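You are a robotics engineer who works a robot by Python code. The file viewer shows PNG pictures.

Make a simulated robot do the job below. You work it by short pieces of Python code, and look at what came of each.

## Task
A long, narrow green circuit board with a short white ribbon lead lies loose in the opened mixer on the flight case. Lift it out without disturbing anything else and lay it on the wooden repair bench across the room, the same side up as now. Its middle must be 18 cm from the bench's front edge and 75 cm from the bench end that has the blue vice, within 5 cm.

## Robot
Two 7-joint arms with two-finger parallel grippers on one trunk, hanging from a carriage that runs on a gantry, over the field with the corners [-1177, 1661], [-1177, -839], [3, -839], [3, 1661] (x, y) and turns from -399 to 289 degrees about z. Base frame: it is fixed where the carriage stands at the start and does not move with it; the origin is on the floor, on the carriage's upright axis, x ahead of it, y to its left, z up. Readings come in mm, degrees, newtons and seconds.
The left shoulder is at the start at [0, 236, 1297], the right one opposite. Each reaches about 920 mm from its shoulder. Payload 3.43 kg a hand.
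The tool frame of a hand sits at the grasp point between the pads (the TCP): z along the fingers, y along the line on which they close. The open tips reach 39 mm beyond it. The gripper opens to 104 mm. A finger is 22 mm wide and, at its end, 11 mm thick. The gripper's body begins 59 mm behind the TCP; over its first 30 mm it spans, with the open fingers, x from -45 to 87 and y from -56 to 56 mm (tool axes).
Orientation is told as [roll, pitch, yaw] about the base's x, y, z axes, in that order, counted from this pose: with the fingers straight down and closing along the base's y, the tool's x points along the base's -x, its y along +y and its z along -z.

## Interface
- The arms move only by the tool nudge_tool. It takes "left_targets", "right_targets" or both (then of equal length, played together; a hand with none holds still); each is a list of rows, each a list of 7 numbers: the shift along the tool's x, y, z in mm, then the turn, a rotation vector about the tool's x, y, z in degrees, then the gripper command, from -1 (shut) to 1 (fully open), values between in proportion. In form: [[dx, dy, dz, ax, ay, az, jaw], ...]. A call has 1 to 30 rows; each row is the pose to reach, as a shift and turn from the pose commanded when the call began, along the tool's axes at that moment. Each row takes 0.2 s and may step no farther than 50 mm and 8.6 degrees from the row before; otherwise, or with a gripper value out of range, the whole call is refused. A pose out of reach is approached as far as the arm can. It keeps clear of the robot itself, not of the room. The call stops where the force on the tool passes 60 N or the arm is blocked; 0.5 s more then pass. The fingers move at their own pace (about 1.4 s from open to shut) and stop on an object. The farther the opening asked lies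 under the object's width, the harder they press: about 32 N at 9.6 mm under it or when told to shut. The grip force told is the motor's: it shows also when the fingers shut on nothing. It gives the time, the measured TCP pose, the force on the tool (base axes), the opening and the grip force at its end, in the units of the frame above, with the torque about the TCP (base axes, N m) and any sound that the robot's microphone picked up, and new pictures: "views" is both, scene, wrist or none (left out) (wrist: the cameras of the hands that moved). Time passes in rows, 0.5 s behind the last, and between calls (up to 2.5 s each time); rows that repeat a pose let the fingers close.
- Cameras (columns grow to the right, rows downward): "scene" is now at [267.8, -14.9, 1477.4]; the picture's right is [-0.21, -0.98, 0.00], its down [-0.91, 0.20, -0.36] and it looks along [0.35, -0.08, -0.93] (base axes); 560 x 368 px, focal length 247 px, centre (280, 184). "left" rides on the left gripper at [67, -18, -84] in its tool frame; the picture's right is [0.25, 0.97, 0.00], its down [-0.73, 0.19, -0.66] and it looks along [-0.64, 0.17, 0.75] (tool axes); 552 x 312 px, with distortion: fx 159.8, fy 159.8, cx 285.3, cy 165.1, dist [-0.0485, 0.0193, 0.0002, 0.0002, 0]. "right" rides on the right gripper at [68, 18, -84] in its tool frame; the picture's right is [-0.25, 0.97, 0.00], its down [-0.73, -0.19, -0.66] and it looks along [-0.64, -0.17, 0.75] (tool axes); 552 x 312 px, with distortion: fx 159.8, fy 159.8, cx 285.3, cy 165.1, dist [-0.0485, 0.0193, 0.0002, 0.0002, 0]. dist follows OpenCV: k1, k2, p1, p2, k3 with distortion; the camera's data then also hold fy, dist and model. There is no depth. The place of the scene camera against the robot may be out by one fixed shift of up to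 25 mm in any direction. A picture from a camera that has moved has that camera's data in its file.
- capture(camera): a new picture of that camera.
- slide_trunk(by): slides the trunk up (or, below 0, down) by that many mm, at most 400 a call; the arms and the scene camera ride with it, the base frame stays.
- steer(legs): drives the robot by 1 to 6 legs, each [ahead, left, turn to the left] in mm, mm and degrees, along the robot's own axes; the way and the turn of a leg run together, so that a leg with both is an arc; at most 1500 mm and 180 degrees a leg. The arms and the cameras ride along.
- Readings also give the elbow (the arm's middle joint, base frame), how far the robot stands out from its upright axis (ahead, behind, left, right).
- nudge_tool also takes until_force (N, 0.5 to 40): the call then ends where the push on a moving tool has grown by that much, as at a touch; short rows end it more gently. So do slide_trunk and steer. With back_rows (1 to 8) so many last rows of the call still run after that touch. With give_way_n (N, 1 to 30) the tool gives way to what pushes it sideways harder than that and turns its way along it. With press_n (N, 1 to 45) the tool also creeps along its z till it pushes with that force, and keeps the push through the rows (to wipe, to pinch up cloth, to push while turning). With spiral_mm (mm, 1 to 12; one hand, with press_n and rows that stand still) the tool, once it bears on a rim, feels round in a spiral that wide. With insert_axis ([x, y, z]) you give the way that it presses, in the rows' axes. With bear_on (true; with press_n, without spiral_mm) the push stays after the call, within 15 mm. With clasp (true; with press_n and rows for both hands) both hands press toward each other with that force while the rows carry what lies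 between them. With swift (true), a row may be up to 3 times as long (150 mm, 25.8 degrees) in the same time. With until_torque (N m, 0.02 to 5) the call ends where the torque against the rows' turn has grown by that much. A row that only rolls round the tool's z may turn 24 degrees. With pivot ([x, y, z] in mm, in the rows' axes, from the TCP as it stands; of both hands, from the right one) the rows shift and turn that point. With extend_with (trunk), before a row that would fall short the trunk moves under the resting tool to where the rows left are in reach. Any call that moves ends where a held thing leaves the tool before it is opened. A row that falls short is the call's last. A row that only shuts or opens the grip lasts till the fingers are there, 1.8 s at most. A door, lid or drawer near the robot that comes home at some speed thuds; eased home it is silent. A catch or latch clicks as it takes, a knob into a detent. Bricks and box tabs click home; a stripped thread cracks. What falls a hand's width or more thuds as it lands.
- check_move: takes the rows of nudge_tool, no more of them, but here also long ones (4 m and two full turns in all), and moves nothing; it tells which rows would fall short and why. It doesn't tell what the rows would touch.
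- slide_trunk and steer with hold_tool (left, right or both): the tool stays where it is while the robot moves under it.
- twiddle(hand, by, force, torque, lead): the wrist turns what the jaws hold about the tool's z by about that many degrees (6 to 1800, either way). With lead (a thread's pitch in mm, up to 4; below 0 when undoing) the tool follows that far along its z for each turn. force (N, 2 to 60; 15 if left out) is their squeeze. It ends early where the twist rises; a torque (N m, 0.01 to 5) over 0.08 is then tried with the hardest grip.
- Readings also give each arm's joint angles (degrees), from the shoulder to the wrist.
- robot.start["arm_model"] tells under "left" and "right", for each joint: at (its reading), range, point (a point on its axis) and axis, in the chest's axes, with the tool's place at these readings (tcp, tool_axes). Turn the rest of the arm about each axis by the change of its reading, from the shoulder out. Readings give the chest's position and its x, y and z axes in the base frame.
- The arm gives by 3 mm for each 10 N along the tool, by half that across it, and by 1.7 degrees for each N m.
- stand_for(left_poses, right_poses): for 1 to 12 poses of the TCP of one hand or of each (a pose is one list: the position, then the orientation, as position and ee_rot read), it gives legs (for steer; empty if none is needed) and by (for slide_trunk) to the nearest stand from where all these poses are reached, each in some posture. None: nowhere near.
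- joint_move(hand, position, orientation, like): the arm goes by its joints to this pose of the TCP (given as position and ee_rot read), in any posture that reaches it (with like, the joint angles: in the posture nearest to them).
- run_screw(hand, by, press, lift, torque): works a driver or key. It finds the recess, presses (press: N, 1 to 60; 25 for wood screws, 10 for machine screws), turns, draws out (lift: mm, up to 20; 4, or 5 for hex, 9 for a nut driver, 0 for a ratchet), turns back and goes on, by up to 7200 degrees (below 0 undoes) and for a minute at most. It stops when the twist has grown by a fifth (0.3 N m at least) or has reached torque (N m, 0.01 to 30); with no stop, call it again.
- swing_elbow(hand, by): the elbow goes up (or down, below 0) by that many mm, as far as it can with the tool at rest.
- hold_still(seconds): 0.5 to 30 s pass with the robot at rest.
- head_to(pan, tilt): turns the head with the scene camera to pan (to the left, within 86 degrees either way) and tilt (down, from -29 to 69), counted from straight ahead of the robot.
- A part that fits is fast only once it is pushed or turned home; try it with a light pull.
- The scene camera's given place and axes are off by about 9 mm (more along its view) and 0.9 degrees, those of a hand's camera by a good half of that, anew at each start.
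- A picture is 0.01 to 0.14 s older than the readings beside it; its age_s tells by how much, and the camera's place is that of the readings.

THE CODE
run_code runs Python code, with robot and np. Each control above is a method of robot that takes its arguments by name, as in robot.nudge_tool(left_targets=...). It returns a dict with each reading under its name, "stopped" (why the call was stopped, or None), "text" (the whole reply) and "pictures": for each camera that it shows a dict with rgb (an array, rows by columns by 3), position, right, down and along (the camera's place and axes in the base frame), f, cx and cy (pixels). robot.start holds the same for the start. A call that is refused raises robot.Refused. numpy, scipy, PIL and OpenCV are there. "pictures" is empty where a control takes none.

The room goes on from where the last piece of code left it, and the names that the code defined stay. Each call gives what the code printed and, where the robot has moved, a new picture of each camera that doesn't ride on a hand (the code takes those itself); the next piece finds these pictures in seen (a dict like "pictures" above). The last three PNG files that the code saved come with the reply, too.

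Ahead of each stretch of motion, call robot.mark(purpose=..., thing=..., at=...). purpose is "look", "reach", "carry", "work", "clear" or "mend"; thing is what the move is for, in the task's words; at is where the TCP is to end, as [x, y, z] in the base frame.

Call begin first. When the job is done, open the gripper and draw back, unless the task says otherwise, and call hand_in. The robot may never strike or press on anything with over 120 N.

Request:
begin()

```text
The code runs in /workdir/runs/start0.
time: 0.0
left_position: [548.4, 333.0, 790.5]
left_ee_rot: [0.1, 0.0, 0.0]
left_wrist_force: [0.8, -0.1, 0.1]
left_ft_torque: [0.0, -0.03, -0.02]
left_opening: 104.2
left_grasp_force: 0.0
left_joint angles: [10.1, 30.1, -6.7, 69.5, 142.6, 113.7, 132.5]
left_elbow: [177.9, 267.9, 1020.5]
right_position: [396.6, -69.8, 821.9]
right_ee_rot: [0.0, -0.1, -0.1]
right_wrist_force: [0.5, -1.1, -0.6]
right_ft_torque: [0.01, 0.02, -0.03]
right_opening: 104.0
right_grasp_force: 0.1
right_joint angles: [-22.8, 5.8, -4.8, 103.8, 131.3, 132.5, 154.1]
right_elbow: [53.6, -212.4, 974.2]
trunk travel left (down, up): [-311.0, 329.0]
robot x, y, heading: [3.2, 0.7, 0.1]
stands out: [613.0, 94.0, 399.0, 329.0]
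chest position: [-0.6, -0.3, 1296.9]
chest axes: [[1.0, 0.0, 0.0], [0.0, 1.0, 0.0], [0.0, 0.0, 1.0]]
head pan, tilt: [-12.4, 68.8]
at 0 s; pictures: scene
```

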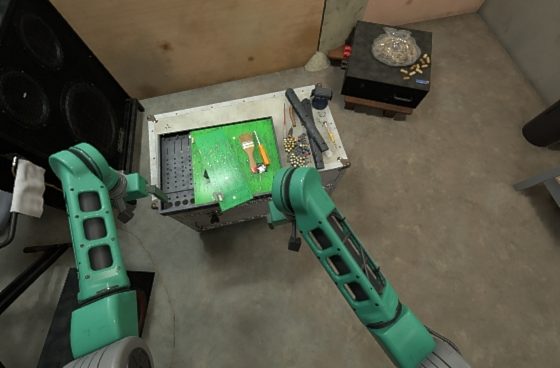

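```python
from PIL import Image
import cv2, json
print(robot.start.keys())
def save(p,name,scale=2,crop=None):
    im=Image.fromarray(p['rgb'])
    if crop: im=im.crop(crop)
    im=im.resize((int(im.width*scale),int(im.height*scale)),Image.BICUBIC)
    im.save(name)
s0=robot.start['pictures']['scene']
print({k:v for k,v in s0.items() if k!='rgb'})
save(s0,'s0.png',5,(130,70,370,250))
l0=robot.capture(camera='left')['pictures']['left']
r0=robot.capture(camera='right')['pictures']['right']
save(l0,'l0.png');save(r0,'r0.png')
print({k:v for k,v in l0.items() if k!='rgb'})
print({k:v for k,v in r0.items() if k!='rgb'})
print(robot.start['arm_model'])
```

```text
dict_keys(['stopped', 'text', 'time', 'left_position', 'left_ee_rot', 'left_wrist_force', 'left_ft_torque', 'left_opening', 'left_grasp_force', 'left_joint angles', 'left_elbow', 'right_position', 'right_ee_rot', 'right_wrist_force', 'right_ft_torque', 'right_opening', 'right_grasp_force', 'right_joint angles', 'right_elbow', 'trunk travel left (down, up)', 'robot x, y, heading', 'stands out', 'chest position', 'chest axes', 'head pan, tilt', 'pictures', 'arm_model'])
{'position': array([ 267.8,  -14.9, 1477.4]), 'right': array([-0.2145, -0.9767,  0.    ]), 'down': array([-0.9104,  0.1999, -0.3624]), 'along': array([ 0.3539, -0.0777, -0.932 ]), 'f': 247.4, 'cx': 280.0, 'cy': 184.0, 'age_s': 0.048}
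{'position': array([481.3, 315.7, 875.8]), 'right': array([-0.2521,  0.9677,  0.0017]), 'down': array([0.7307, 0.1892, 0.656 ]), 'along': array([ 0.6344,  0.1666, -0.7548]), 'f': 159.8, 'cx': 285.3, 'cy': 165.1, 'fy': 159.8, 'dist': array([-0.0485,  0.0193,  0.0002,  0.0002,  0.    ]), 'model': 'radial', 'age_s': 0.036}
{'position': array([328.6, -50.3, 905.6]), 'right': array([ 2.533e-01,  9.674e-01, -6.000e-04]), 'down': array([ 0.7293, -0.1906,  0.6571]), 'along': array([ 0.6356, -0.167 , -0.7538]), 'f': 159.8, 'cx': 285.3, 'cy': 165.1, 'fy': 159.8, 'dist': array([-0.0485,  0.0193,  0.0002,  0.0002,  0.    ]), 'model': 'radial', 'age_s': 0.015}
{'left': {'at': [10.06, 30.14, -6.7, 69.47, 142.57, 113.66, 132.51], 'range': [[-107.0, 107.0], [-66.0, 124.0], [-26.0, 95.0], [2.0, 147.0], [-164.0, 164.0], [-164.0, 164.0], [-172.0, 172.0]], 'point': [[0.0, 235.9, 102.8], [0.0, 235.9, 0.0], [79.9, 250.1, -139.8], [177.2, 267.3, -273.3], [297.5, 288.7, -304.6], [549.4, 333.4, -291.6], [549.4, 333.4, -361.6]], 'axis': [[0.0, 0.0, 1.0], [0.1747, -0.9846, 0.0], [0.1747, -0.9846, 0.0], [0.1747, -0.9846, 0.0], [-0.9833, -0.1745, -0.0508], [-0.6383, 0.5851, 0.5002], [-0.0001, 0.0, 1.0]], 'slides': [False, False, False, False, False, False, False], 'tcp': [549.4, 333.4, -506.1], 'tool_axes': [[-1.0, 0.0001, -0.0001], [0.0001, 1.0, 0.0], [0.0001, 0.0, -1.0]]}, 'right': {'at': [-22.78, 5.84, -4.82, 103.84, 131.32, 132.51, 154.1], 'range': [[-107.0, 107.0], [-66.0, 124.0], [-26.0, 95.0], [2.0, 147.0], [-164.0, 164.0], [-164.0, 164.0], [-172.0, 172.0]], 'point': [[0.0, -235.9, 102.8], [0.0, -235.9, 0.0], [15.2, -229.5, -160.8], [52.4, -213.9, -321.8], [168.7, -165.1, -327.2], [396.9, -69.3, -261.5], [396.9, -69.3, -331.5]], 'axis': [[0.0, 0.0, -1.0], [0.3871, -0.922, 0.0], [0.3871, -0.922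, 0.0], [0.3871, -0.922, 0.0], [0.8912, 0.3742, 0.2565], [0.3782, 0.7789, -0.5003], [0.0001, -0.0002, -1.0]], 'slides': [False, False, False, False, False, False, False], 'tcp': [396.9, -69.3, -476.0], 'tool_axes': [[-1.0, 0.0, -0.0001], [0.0, 1.0, -0.0002], [0.0001, -0.0002, -1.0]]}}
at 0 s; pictures: s0.png, l0.png, r0.png
```

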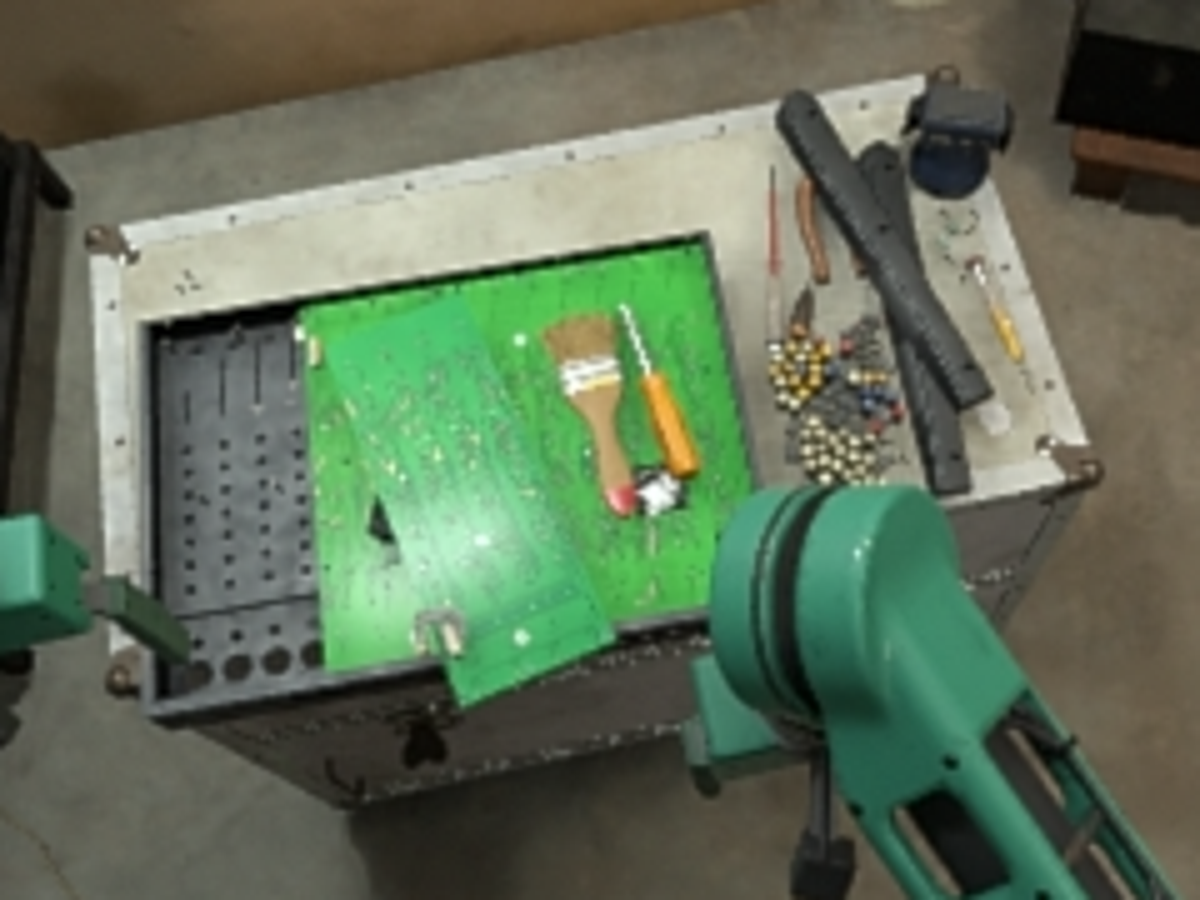

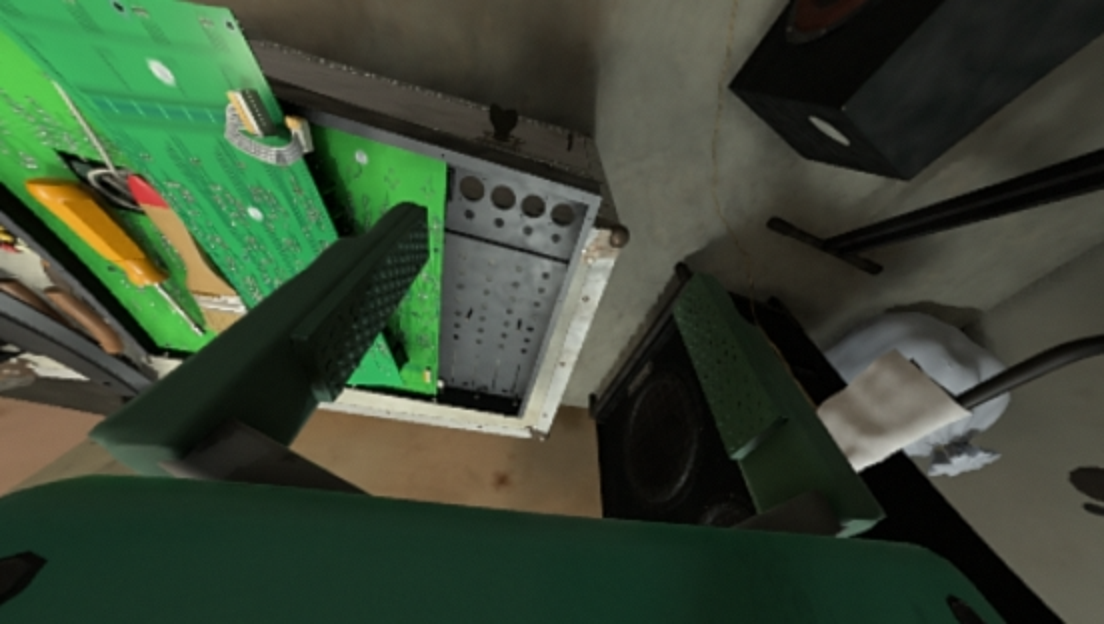

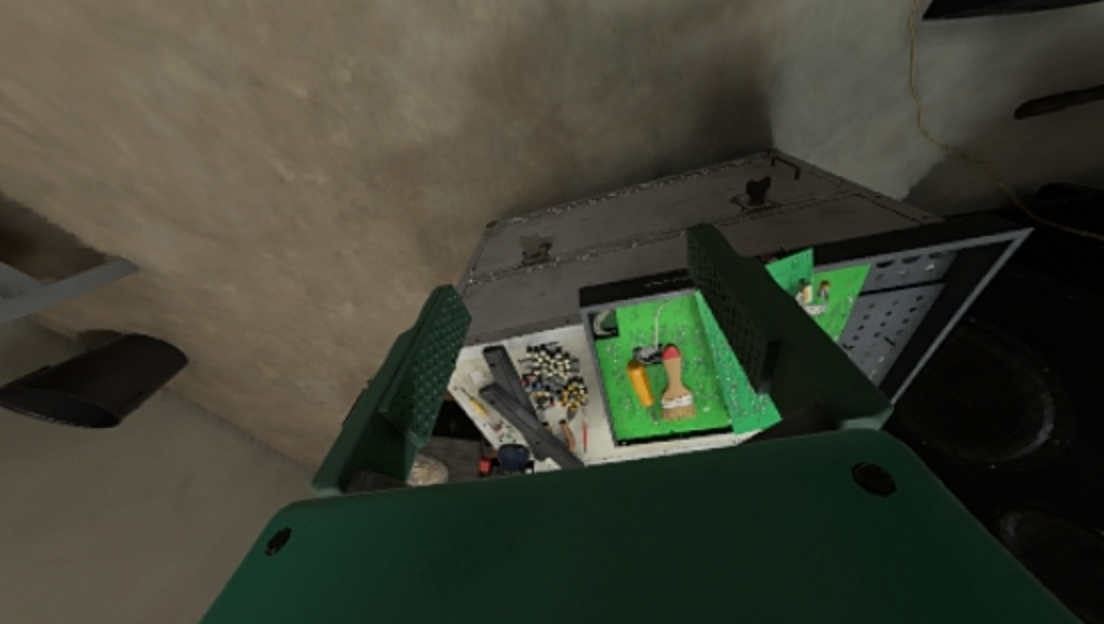

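```python
robot.mark(purpose="look",thing="wooden repair bench",at=[396.6,-69.8,821.9])
r=robot.head_to(pan=86,tilt=30); s1=r['pictures']['scene']; save(s1,'s1.png')
print(r['text'])
```

```text
time: 2.1
left_position: [548.4, 333.0, 790.5]
left_ee_rot: [0.1, 0.0, 0.0]
left_wrist_force: [-0.2, -0.1, 0.1]
left_ft_torque: [0.03, 0.03, -0.02]
left_opening: 104.2
left_grasp_force: 0.0
left_joint angles: [10.1, 30.1, -6.7, 69.5, 142.6, 113.7, 132.5]
left_elbow: [177.9, 267.9, 1020.5]
right_position: [396.6, -69.8, 821.9]
right_ee_rot: [0.0, -0.1, -0.1]
right_wrist_force: [-0.1, 0.1, 0.4]
right_ft_torque: [-0.01, 0.04, -0.02]
right_opening: 104.0
right_grasp_force: 0.1
right_joint angles: [-22.8, 5.8, -4.8, 103.8, 131.3, 132.5, 154.1]
right_elbow: [53.6, -212.4, 974.2]
trunk travel left (down, up): [-311.0, 329.0]
robot x, y, heading: [3.2, 0.7, 0.1]
stands out: [613.0, 94.0, 399.0, 329.0]
chest position: [-0.6, -0.3, 1296.9]
chest axes: [[1.0, 0.0, 0.0], [0.0, 1.0, 0.0], [0.0, 0.0, 1.0]]
head pan, tilt: [86.0, 30.0]
at 2 s; pictures: scene, s1.png
```

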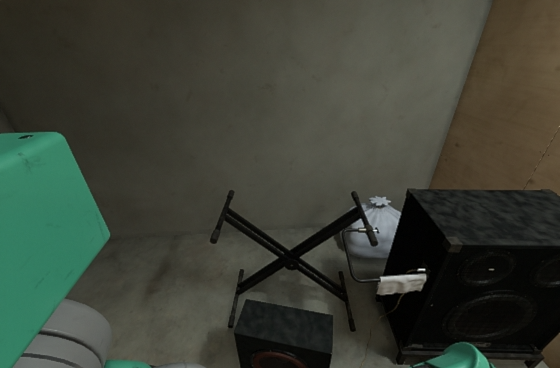

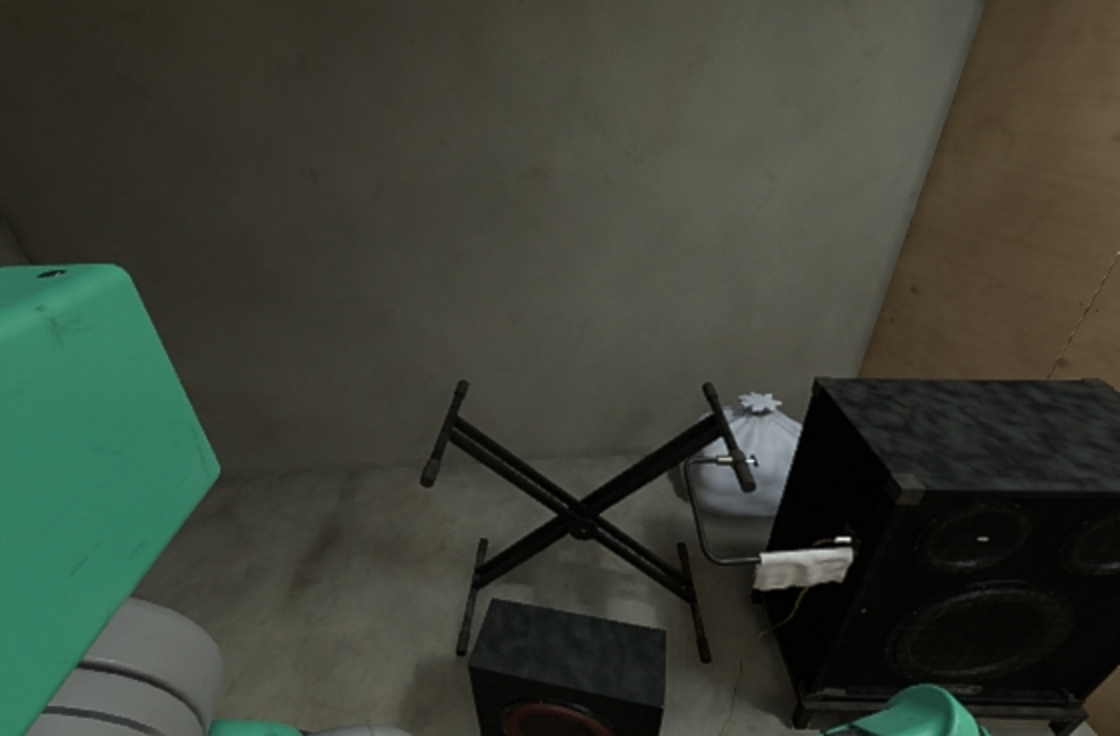

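```python
r=robot.head_to(pan=-86,tilt=30); s2=r['pictures']['scene']; save(s2,'s2.png')
for s in (s1,s2): print({k:v for k,v in s.items() if k!='rgb'})
```

```text
{'position': array([ 208.4,  122.9, 1545.3]), 'right': array([ 0.9976, -0.0696,  0.    ]), 'down': array([-0.0348, -0.4983, -0.8663]), 'along': array([ 0.0603,  0.8642, -0.4996]), 'f': 247.4, 'cx': 280.0, 'cy': 184.0, 'age_s': 0.047}
{'position': array([ 208.6, -122.8, 1545.3]), 'right': array([-0.9974, -0.0715,  0.    ]), 'down': array([-0.0357,  0.4982, -0.8663]), 'along': array([ 0.062 , -0.8641, -0.4995]), 'f': 247.4, 'cx': 280.0, 'cy': 184.0, 'age_s': 0.036}
at 5 s; pictures: scene, s2.png
```

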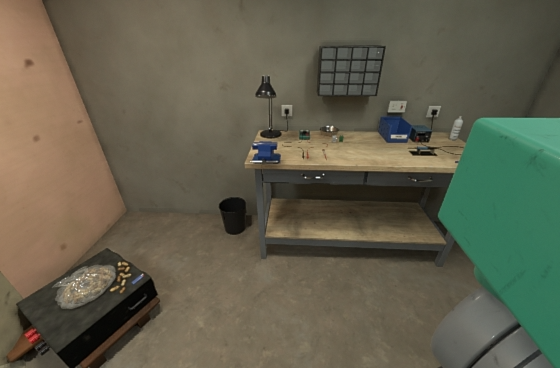

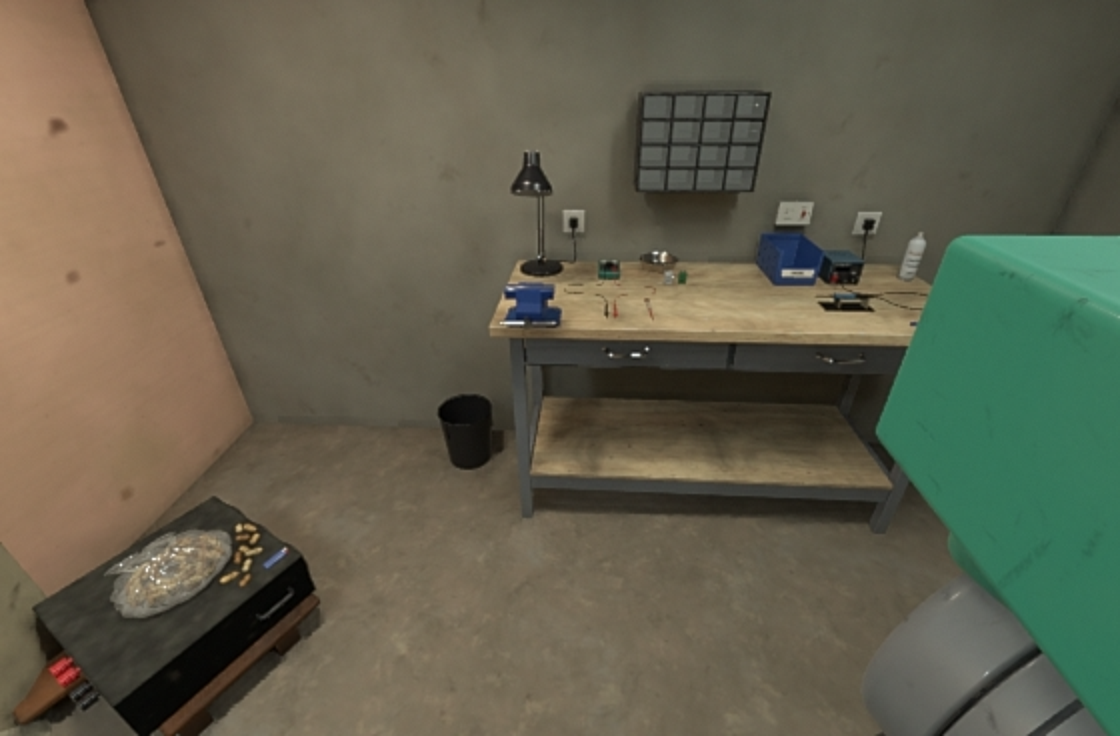

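```python
np.set_printoptions(precision=3,suppress=True)
def Kof(p): return np.array([[p['f'],0,p['cx']],[0,p.get('fy',p['f']),p['cy']],[0,0,1.]])
def Rof(p): return np.array([p['right'],p['down'],p['along']],float)
def ray(p,u,v):
    d=np.array(p.get('dist',np.zeros(5)),float)
    n=cv2.undistortPointsIter(np.array([[[u,v]]],float),Kof(p),d,None,None,(3,100,1e-9))[0,0]
    w=Rof(p).T@np.array([n[0],n[1],1]); return np.array(p['position'],float),w/np.linalg.norm(w)
def onz(p,u,v,z):
    o,w=ray(p,u,v); return o+w*(z-o[2])/w[2]
def proj(p,X):
    X=np.atleast_2d(np.array(X,float)); c=(X-p['position'])@Rof(p).T
    d=np.array(p.get('dist',np.zeros(5)),float)
    return cv2.projectPoints(c,np.zeros(3),np.zeros(3),Kof(p),d)[0][:,0]
def tri(*obs):
    A=np.zeros((3,3));b=np.zeros(3);rs=[ray(*o) for o in obs]
    for o,w in rs:
        M=np.eye(3)-np.outer(w,w);A+=M;b+=M@o
    X=np.linalg.solve(A,b)
    return X,[round(float(np.linalg.norm(np.cross(X-o,w))),1) for o,w in rs]
print(onz(s2,263.5,258,0),onz(s2,439,266,0))
for z in (800,850,900): print(z,onz(s2,245,163,z),onz(s2,455,168,z),onz(s2,258,130.5,z))
def grid(p,name,crop,sc,step=10):
    im=np.array(Image.fromarray(p['rgb']).crop(crop).resize(((crop[2]-crop[0])*sc,(crop[3]-crop[1])*sc),Image.BICUBIC))
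    for u in range((crop[0]//step+1)*step,crop[2],step):
        x=int((u-crop[0]+.5)*sc); cv2.line(im,(x,0),(x,8),(255,255,0),1); cv2.putText(im,str(u),(x-12,20),0,.4,(255,255,0),1)
    for v in range((crop[1]//step+1)*step,crop[3],step):
        y=int((v-crop[1]+.5)*sc); cv2.line(im,(0,y),(8,y),(255,255,0),1); cv2.putText(im,str(v),(10,y+4),0,.4,(255,255,0),1)
    Image.fromarray(im).save(name)
grid(s0,'a.png',(180,110,290,220),9)
grid(l0,'b.png',(0,0,240,210),5,20)
grid(r0,'c.png',(330,110,450,225),9)
```

```text
[  448.643 -1569.703     0.   ] [ -952.086 -1586.168     0.   ]
800 [  569.266 -1690.983   800.   ] [ -869.011 -1714.148   800.   ] [  586.818 -2427.906   800.   ]
850 [  545.07  -1585.778   850.   ] [ -796.718 -1607.389   850.   ] [  561.444 -2273.264   850.   ]
900 [  520.874 -1480.573   900.   ] [ -724.424 -1500.63    900.   ] [  536.071 -2118.621   900.   ]
at 5 s; pictures: a.png, b.png, c.png
```

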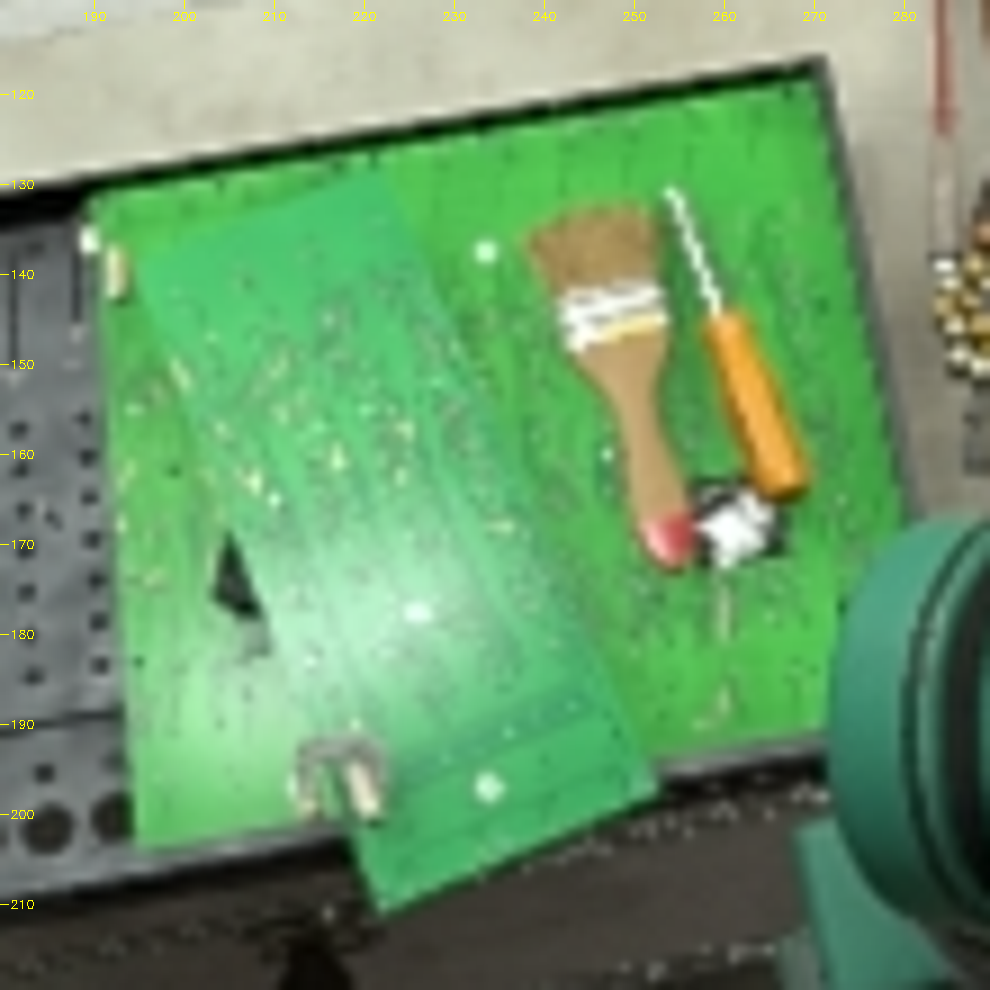

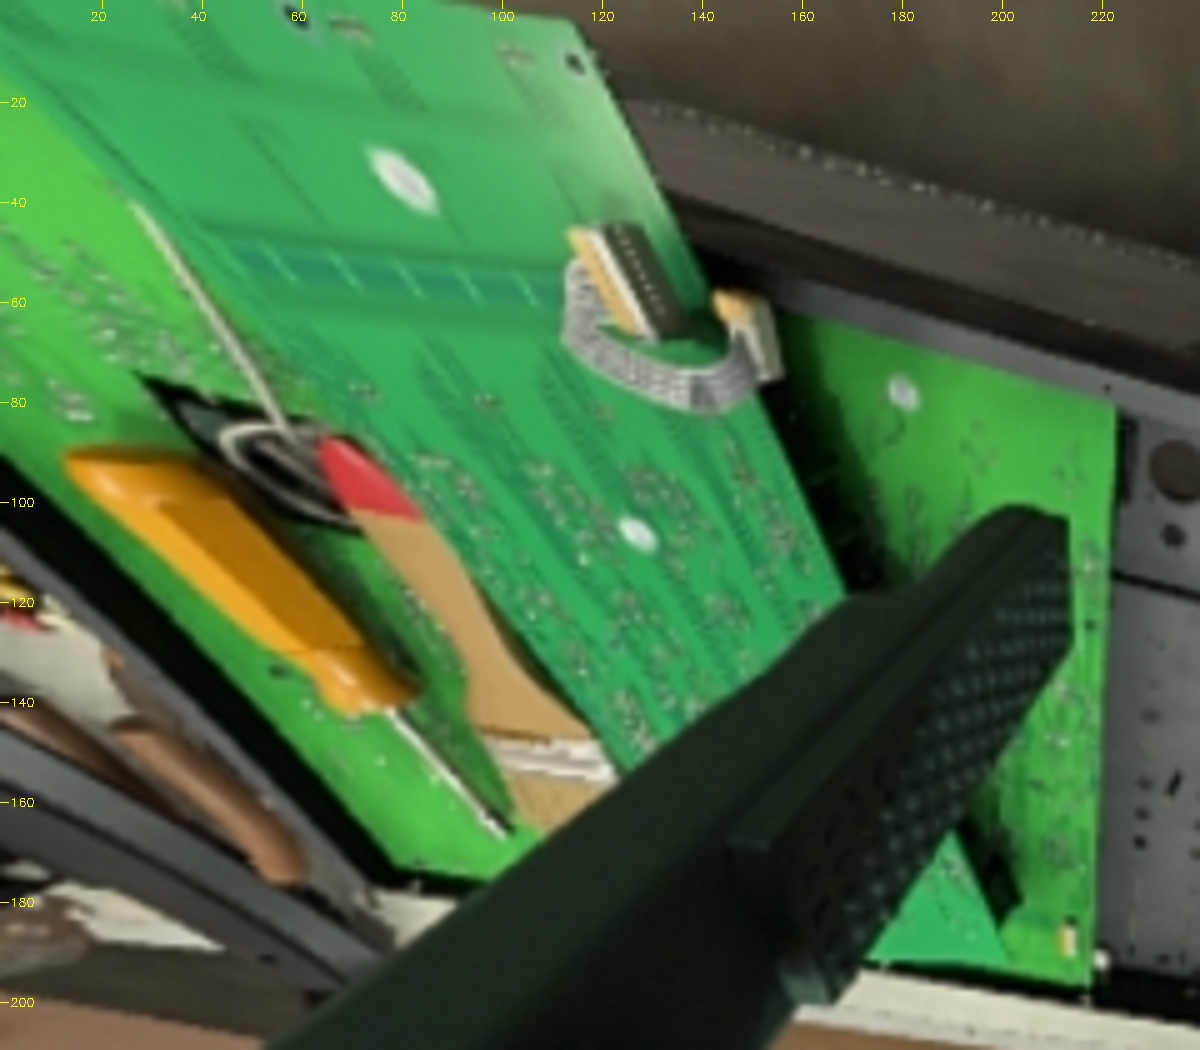

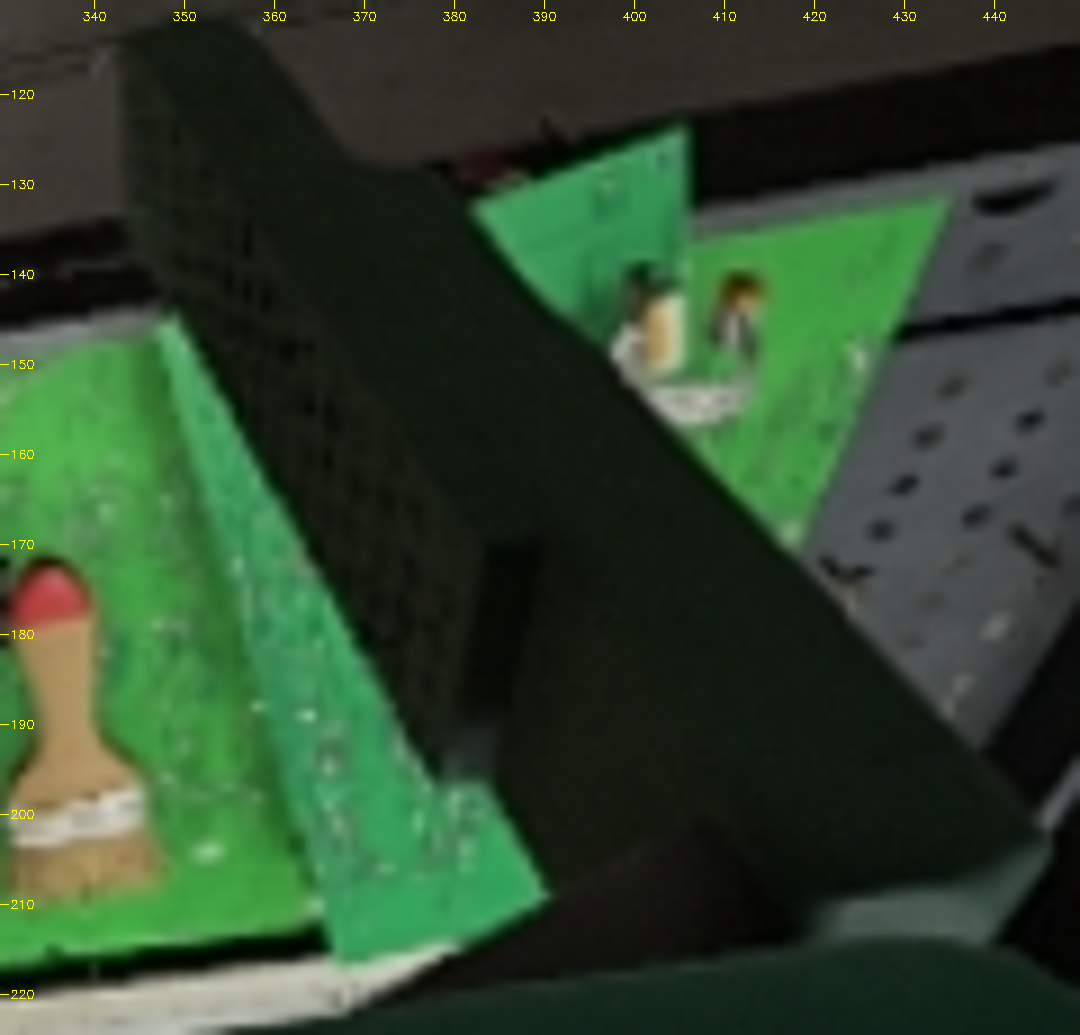

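```python
T=dict(
NL=[(s0,221.7,211),(l0,114,3.5),(r0,406,123)],
NL2=[(l0,114,3.5),(r0,406,123)],
FL=[(s0,194,138),(l0,201,192.5)],
FR=[(s0,222,128),(r0,366.5,217)],
w1=[(s0,233.7,197),(l0,80,35.6)],
w2=[(s0,225.8,177.5),(l0,127,106.5)],
mainNL=[(s0,194.5,204),(l0,222.5,80.5),(r0,435,131.5)],
mainNL2=[(l0,222.5,80.5),(r0,435,131.5)],
wmain=[(l0,180,78),(r0,424.7,149)],
plug=[(l0,146,60),(r0,411.7,141.5)],
red=[(s0,254,170),(l0,72,95),(r0,335,176)],
mixNL=[(s0,160,212.5),(l0,300,97),(r0,516,114)],
)
for k,v in T.items(): print(k,*tri(*v))
grid(r0,'c.png',(270,60,552,240),4,20)
grid(l0,'b.png',(100,0,330,130),5,20)
```

```text
NL [517.256 134.601 637.274] [13.7, 9.3, 4.9]
NL2 [510.018 133.178 635.759] [2.2, 2.2]
FL [842.184 196.934 629.331] [12.0, 12.0]
FR [892.578  97.034 605.407] [3.4, 3.4]
w1 [559.157  86.951 642.469] [11.9, 11.9]
w2 [640.523 101.822 638.978] [12.3, 12.3]
mainNL [580.345 233.84  594.326] [12.7, 12.0, 3.0]
mainNL2 [573.56  230.893 593.337] [5.5, 5.5]
wmain [574.195 183.996 637.083] [9.0, 9.0]
plug [554.541 150.938 639.378] [1.5, 1.5]
red [659.738  -1.454 606.252] [15.5, 10.7, 6.6]
mixNL [571.667 361.224 602.023] [12.8, 11.6, 1.4]
at 5 s; pictures: c.png, b.png
```

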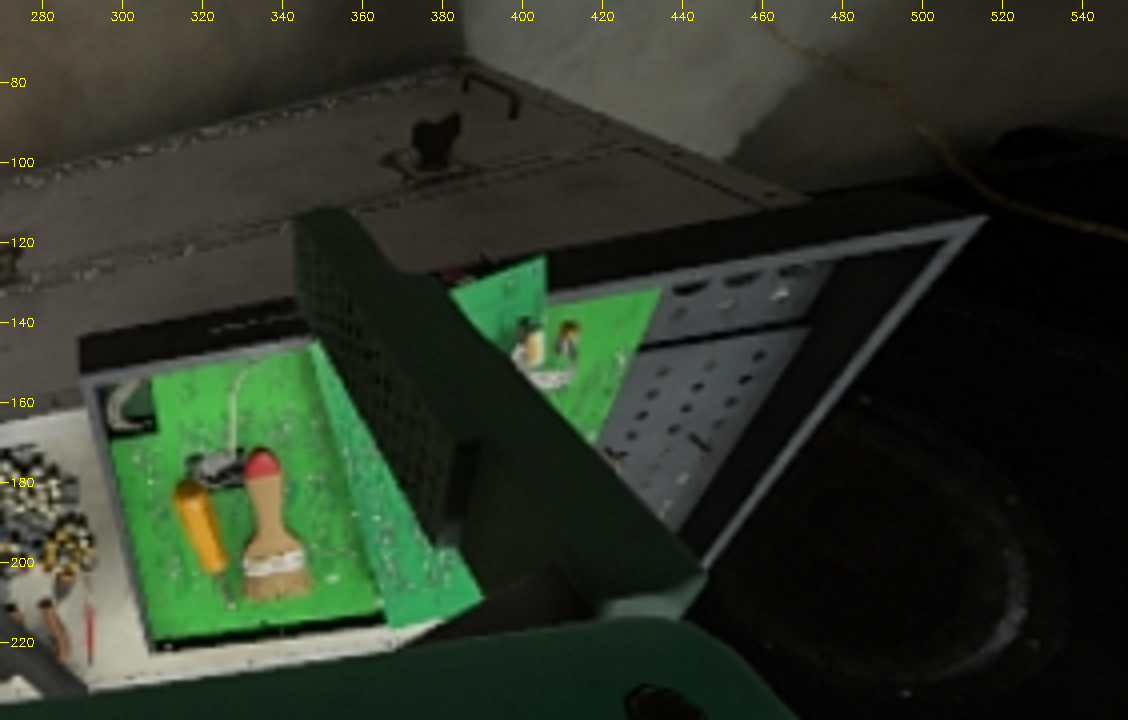

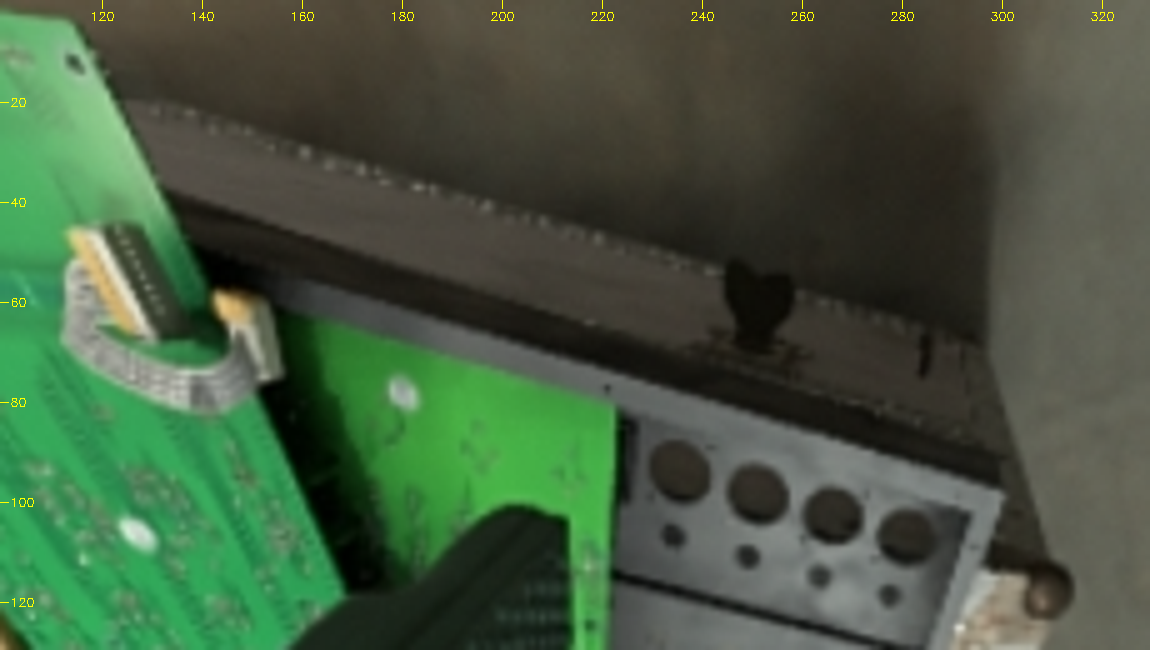

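```python
from scipy.spatial.transform import Rotation as Rot, Slerp
from scipy.optimize import least_squares
def adj(p,x):
    q=dict(p); R=Rot.from_rotvec(np.radians(x[3:6])).as_matrix()
    q['position']=np.array(p['position'])+x[:3]
    for k in('right','down','along'): q[k]=R@p[k]
    return q
cams=[s0,l0,r0]
O=dict(NL=[(0,221.7,211),(1,114,3.5),(2,406,123)],FL=[(0,194,138),(1,201,192.5)],FR=[(0,222,128),(2,366.5,217)],
w1=[(0,233.7,197),(1,80,35.6)],w2=[(0,225.8,177.5),(1,127,106.5)],mainNL=[(0,194.5,204),(1,222.5,80.5),(2,435,131.5)],
mixNL=[(0,160,213.5),(1,300,98),(2,516.5,113.5)],mixFR=[(0,271.5,116),(2,306,223)],w3=[(0,233.5,137.5),(2,352.5,204)],
sd=[(0,254,130.5),(1,101,166),(2,327,211)],conn=[(0,192.5,140),(1,213,187)],h1=[(0,192.7,200.5),(1,235.7,94),(2,442,131.5)])
X0=np.array([tri(*[(cams[c],u,v) for c,u,v in o])[0] for o in O.values()])
def res(x):
    cs=[adj(cams[i],x[6*i:6*i+6]) for i in range(3)];X=x[18:].reshape(-1,3);r=[]
    for P,o in zip(X,O.values()):
        for c,u,v in o: r+=list((proj(cs[c],P)[0]-[u,v])/0.7)
    r+=list(x[:18]/np.array([12]*3+[.6]*3+([3]*3+[.35]*3)*2));return np.array(r)
S=least_squares(res,np.r_[np.zeros(18),X0.ravel()],loss='soft_l1')
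print(S.x[:18].reshape(3,6),S.cost)
P=dict(zip(O,S.x[18:].reshape(-1,3)))
for k in P: print(k,P[k])
s0a=adj(s0,S.x[:6]); P['NR']=onz(s0a,252.5,197.5,P['NL'][2]);print(P['NR'],np.linalg.norm(P['NR']-P['NL']),np.linalg.norm(P['FL']-P['NL']))
R0=np.diag([-1.,1,-1])
def rpy2R(e): return Rot.from_euler('xyz',e,degrees=True).as_matrix()@R0
def R2rpy(R): return Rot.from_matrix(R@R0.T).as_euler('xyz',degrees=True)
def level(yaw,pitch,s):
    z=np.array([np.cos(np.radians(yaw))*np.cos(np.radians(pitch)),np.sin(np.radians(yaw))*np.cos(np.radians(pitch)),-np.sin(np.radians(pitch))])
    x=s*np.array([-np.sin(np.radians(yaw)),np.cos(np.radians(yaw)),0]);return np.c_[x,np.cross(z,x),z]
for s in(1,-1):
    R=level(11,0,s);e=R2rpy(R);print(s,e)
    poses=[[430,58,635,*e],[520,77,635,*e],[520,77,750,*e]]
    print('R',robot.stand_for(right_poses=poses)['text'])
    print('L',robot.stand_for(left_poses=poses)['text'])
```

```text
[[ -1.093  -0.46  -12.572   0.441   1.083  -0.41 ]
 [  2.869  -0.194  -1.375   0.102  -0.126   0.09 ]
 [ -2.697   0.223   2.235  -0.113  -0.075   0.272]] 14.483689439296539
NL [511.528 135.697 635.179]
FL [817.443 198.805 637.317]
FR [841.654  89.649 632.829]
w1 [551.557  88.83  637.595]
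w2 [630.341 104.992 637.135]
mainNL [572.75  233.561 591.489]
mixNL [564.527 362.083 602.08 ]
mixFR [ 868.526 -112.657  610.529]
w3 [813.17   55.586 595.379]
sd [817.273 -31.528 607.721]
conn [832.735 214.733 603.562]
h1 [589.484 255.167 586.926]
[535.611  25.22  635.179] 113.07143322640152 312.36387032575493
1 [ 90.   0. -79.]
R legs: []
by: -300.0
L legs: []
by: -300.0
-1 [-90.   0. 101.]
R legs: []
by: -300.0
L legs: []
by: -300.0
at 5 s; pictures: scene
```

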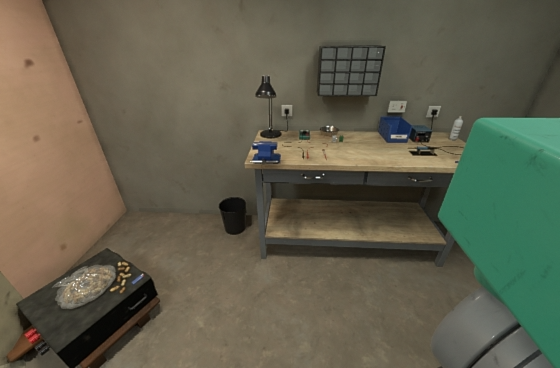

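```python
AM=robot.start['arm_model']
def fk(h,q):
    m=AM[h];R=np.eye(3);t=np.zeros(3);pts=[]
    for i in range(7):
        p=np.array(m['point'][i]);a=np.array(m['axis'][i]);a=a/np.linalg.norm(a)
        pts.append(R@p+t)
        Ri=Rot.from_rotvec(a*np.radians(q[i]-m['at'][i])).as_matrix()
        t=R@(p-Ri@p)+t;R=R@Ri
    return R@np.array(m['tcp'])+t,R@np.array(m['tool_axes']).T,np.array(pts)
def ik(h,p,R,q0,w=0.02):
    rg=np.array(AM[h]['range']);q0=np.clip(q0,rg[:,0]+.01,rg[:,1]-.01)
    def f(q):
        a,B,_=fk(h,q);return np.r_[a-p,np.degrees(Rot.from_matrix(B@R.T).as_rotvec())*4,w*(q-q0)]
    s=least_squares(f,q0,bounds=(rg[:,0],rg[:,1]));return s.x,np.linalg.norm(s.fun[:6])
for h in('right','left'):
  for s in(1,-1):
    q=np.array(robot.start[h+'_joint angles']);p0,Ra,_=fk(h,q)
    Rb=level(11.8,0,s);p1=np.array([440,63,636-1000.])
    sl=Slerp([0,1],Rot.from_matrix([Ra,Rb]));print(h,s,np.degrees(Rot.from_matrix(Ra.T@Rb).magnitude()))
    for i,t in enumerate(np.linspace(0,1,13)[1:]):
        q,e=ik(h,p0+(p1-p0)*t,sl(t).as_matrix(),q)
        if i%3==2: print('  ',q.round(0),round(e,1))
    print('  pts',fk(h,q)[2][[3,5]].round(0).tolist())
    q,e=ik(h,np.array([523,80,-364.]),Rb,q);print('  grasp',q.round(0),round(e,1))
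```

```text
right 1 113.50358940734286
   [-18.   3. -13. 119. 157. 112. 172.] 37.5
   [-15.   4. -13. 124. 164. 110. 172.] 126.8
   [-15.   7. -13. 128. 164. 112. 172.] 229.3
   [-16.   9. -13. 132. 164. 112. 172.] 333.7
  pts [[51.0, -221.0, -323.0], [360.0, -135.0, -121.0]]
  grasp [-17.  20. -13. 118. 164. 106. 172.] 336.9
right -1 127.01186905150135
   [-37.   2.  -4. 109. 118. 117. 153.] 0.0
   [-47.  -1.  -6. 110. 106.  97. 155.] 0.0
   [-51.  -5.  -9. 110.  95.  72. 159.] 0.0
   [-48.  -7. -11. 108.  79.  42. 169.] 0.0
  pts [[-22.0, -260.0, -326.0], [230.0, 19.0, -364.0]]
  grasp [-41.   6. -11.  95.  81.  34. 172.] 0.0
left 1 113.50968023859353
   [ -4.  10.  -3.  95. 131. 103. 135.] 0.0
   [-19.  -3.  -4. 108. 116.  87. 144.] 0.0
   [-34. -10.  -6. 112.  95.  74. 155.] 0.0
   [-43. -13.  -9. 111.  72.  65. 163.] 0.0
  pts [[-44.0, 277.0, -322.0], [230.0, 19.0, -364.0]]
  grasp [-33.  -3.  -8. 102.  77.  52. 166.] 0.0
left -1 126.99022190321557
   [  9.  13. -13. 102. 164. 100. 161.] 2.9
   [  5.   5. -13. 120. 164. 101. 172.] 99.0
   [  4.   2. -13. 132. 164. 109. 172.] 224.5
   [  3.   0. -13. 143. 164. 115. 172.] 352.2
  pts [[1.0, 236.0, -328.0], [314.0, 253.0, -116.0]]
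  grasp [  1.  10. -13. 131. 164. 108. 172.] 349.7
at 5 s; pictures: none, as the robot has not moved
```

```python
def onplane(p,u,v,p0,n):
    o,w=ray(p,u,v);return o+w*((np.array(p0)-o)@n)/(w@n)
tcp=np.array(robot.start['left_position'])
for uv in[(213,104),(214,127),(166,200),(152,170)]: print(R0.T@(onplane(l0,*uv,tcp+[0,-52,0],np.array([0,1,0]))-tcp))
for uv in[(347,137),(336,155),(366,229),(389,208),(418,262)]: print(R0.T@(onplane(l0,*uv,tcp+[0,52,0],np.array([0,1,0]))-tcp))
qg=np.array([-33,-3,-8,102,77,52,166.])
for zc in(1000,1050,1100,1150,1200):
    for p in([440,63,636],[523,80,636]):
        q,e=ik('left',np.array(p)-[0,0,zc],level(11.8,0,1),qg);print(zc,p,q.round(0),round(e,1))
for yaw in(11.8,0,-15):
  for p in([700,100,-364],[700,100,-300],[700,100,-420],[700,236,-364]):
    q,e=ik('left',np.array(p),level(yaw,0,1),qg);print(yaw,p,q.round(0),round(e,1))
grid(s2,'a.png',(235,95,475,200),5)
```

```text
[ 21.066 -52.     14.41 ]
[  4.292 -52.     15.06 ]
[  2.362 -52.    -45.459]
[ 20.915 -52.    -46.383]
[11.806 52.    33.046]
[-8.867 52.    33.815]
[ -7.957  52.    -39.712]
[ 13.225  52.    -38.964]
[ 12.59   52.    -63.898]
1000 [440, 63, 636] [-43. -13.  -9. 111.  72.  65. 163.] 0.0
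1000 [523, 80, 636] [-33.  -3.  -8. 102.  77.  52. 166.] 0.0
1050 [440, 63, 636] [-43.  -9. -13. 104.  67.  65. 172.] 0.4
1050 [523, 80, 636] [-33.   0. -13.  97.  72.  53. 172.] 8.5
1100 [440, 63, 636] [-45.  -6. -13.  97.  67.  69. 172.] 18.7
1100 [523, 80, 636] [-34.   2. -13.  90.  72.  55. 172.] 27.6
1150 [440, 63, 636] [-46.  -3. -13.  89.  67.  71. 172.] 37.9
1150 [523, 80, 636] [-34.   5. -13.  83.  73.  56. 172.] 47.4
1200 [440, 63, 636] [-46.  -0. -13.  81.  68.  73. 172.] 58.5
1200 [523, 80, 636] [-34.   7. -13.  76.  74.  57. 172.] 68.4
11.8 [700, 100, -364] [-20.  27. -13.  73.  80.  37. 172.] 10.6
11.8 [700, 100, -300] [-20.  23.  -7.  79.  88.  37. 161.] 0.0
11.8 [700, 100, -420] [-20.  27. -13.  68.  81.  37. 172.] 32.8
11.8 [700, 236, -364] [ -5.  21. -13.  81.  88.  20. 172.] 9.4
0 [700, 100, -364] [-16.  23. -13.  79.  89.  18. 172.] 11.3
0 [700, 100, -300] [-16.  18.  -4.  82. 105.  19. 154.] 0.0
0 [700, 100, -420] [-16.  23. -13.  73.  90.  18. 172.] 32.7
0 [700, 236, -364] [  0.  20. -13.  80. 164.  -3. 107.] 2.1
-15 [700, 100, -364] [ -9.  22. -12.  76. 124.  -8. 150.] 0.1
-15 [700, 100, -300] [ -9.  -4.  46.  47. 101.  -7. 172.] 0.1
-15 [700, 100, -420] [ -9.  26. -13.  64. 161. -17. 117.] 0.1
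-15 [700, 236, -364] [  6.   8.  16.  60. 110. -26. 172.] 0.1
at 5 s; pictures: a.png
```

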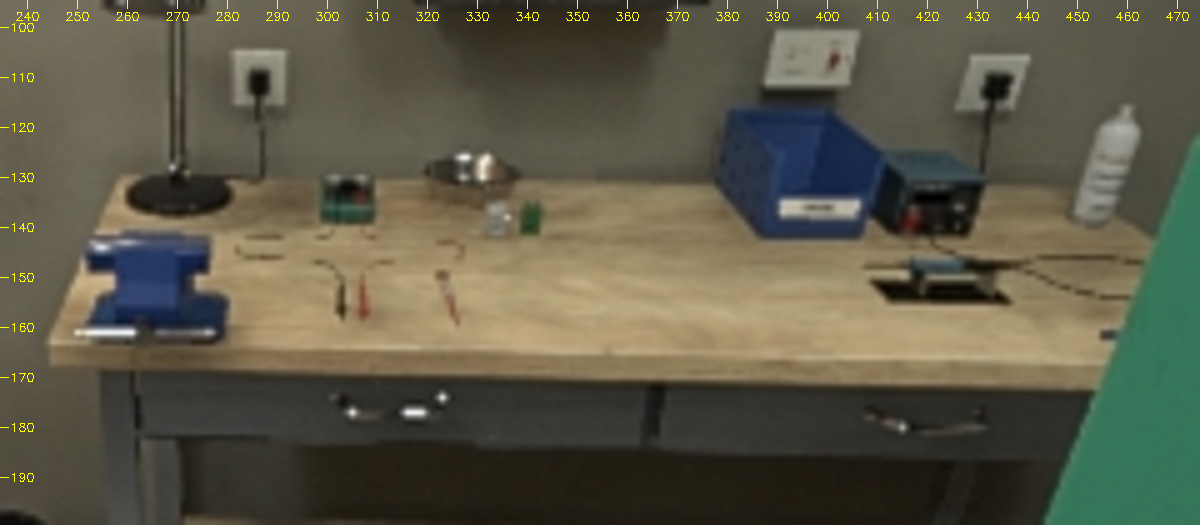

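```python
q,e=ik('left',np.array([549,333,-206.]),R0,np.array(robot.start['left_joint angles']));print(q,e,fk('left',q)[2])
assert e<2
robot.mark(purpose="reach",thing="long narrow green circuit board",at=[416,58,636])
r=robot.head_to(pan=8,tilt=62); s3=r['pictures']['scene']
r=robot.slide_trunk(by=-305,hold_tool='left');print(r['text'])
s4=robot.capture(camera='scene')['pictures']['scene'];save(s4,'s4.png',2.5)
r4=robot.capture(camera='right')['pictures']['right'];save(r4,'r4.png',2)
l4=robot.capture(camera='left')['pictures']['left']
```

```text
[ 10.026  14.654  72.156  29.995 110.106 159.243 100.083] 0.02952059826651872 [[   0.     235.9    102.8  ]
 [   0.     235.9      0.   ]
 [  40.25   243.04  -156.393]
 [ 201.389  271.469 -127.905]
 [ 323.873  293.182 -107.029]
 [ 549.02   333.006    8.486]
 [ 549.02   333.002  -61.514]]
time: 10.3
left_position: [548.3, 332.8, 791.0]
left_ee_rot: [0.1, 0.0, 0.0]
left_wrist_force: [0.4, 1.0, 0.2]
left_ft_torque: [-0.02, -0.01, 0.03]
left_opening: 104.2
left_grasp_force: 0.1
left_joint angles: [10.1, 28.1, 9.4, 79.1, 110.5, 158.8, 100.4]
left_elbow: [201.7, 271.5, 869.7]
left hand out of reach, approached as far as the arm can: row 1
right_position: [396.6, -69.9, 641.8]
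right_ee_rot: [0.0, -0.1, -0.1]
right_wrist_force: [0.5, 0.6, 0.0]
right_ft_torque: [-0.01, 0.03, 0.01]
right_opening: 104.0
right_grasp_force: 0.1
right_joint angles: [-22.8, 7.6, -8.2, 105.5, 131.3, 132.6, 154.0]
right_elbow: [50.8, -212.6, 795.5]
trunk travel left (down, up): [-131.0, 509.0]
robot x, y, heading: [3.2, 0.7, 0.1]
stands out: [604.0, 94.0, 399.0, 329.0]
chest position: [0.0, 0.7, 1119.7]
chest axes: [[1.0, 0.0, -0.0001], [0.0, 1.0, 0.0], [0.0001, 0.0, 1.0]]
head pan, tilt: [8.0, 62.0]
at 10 s; pictures: scene, s4.png, r4.png
```

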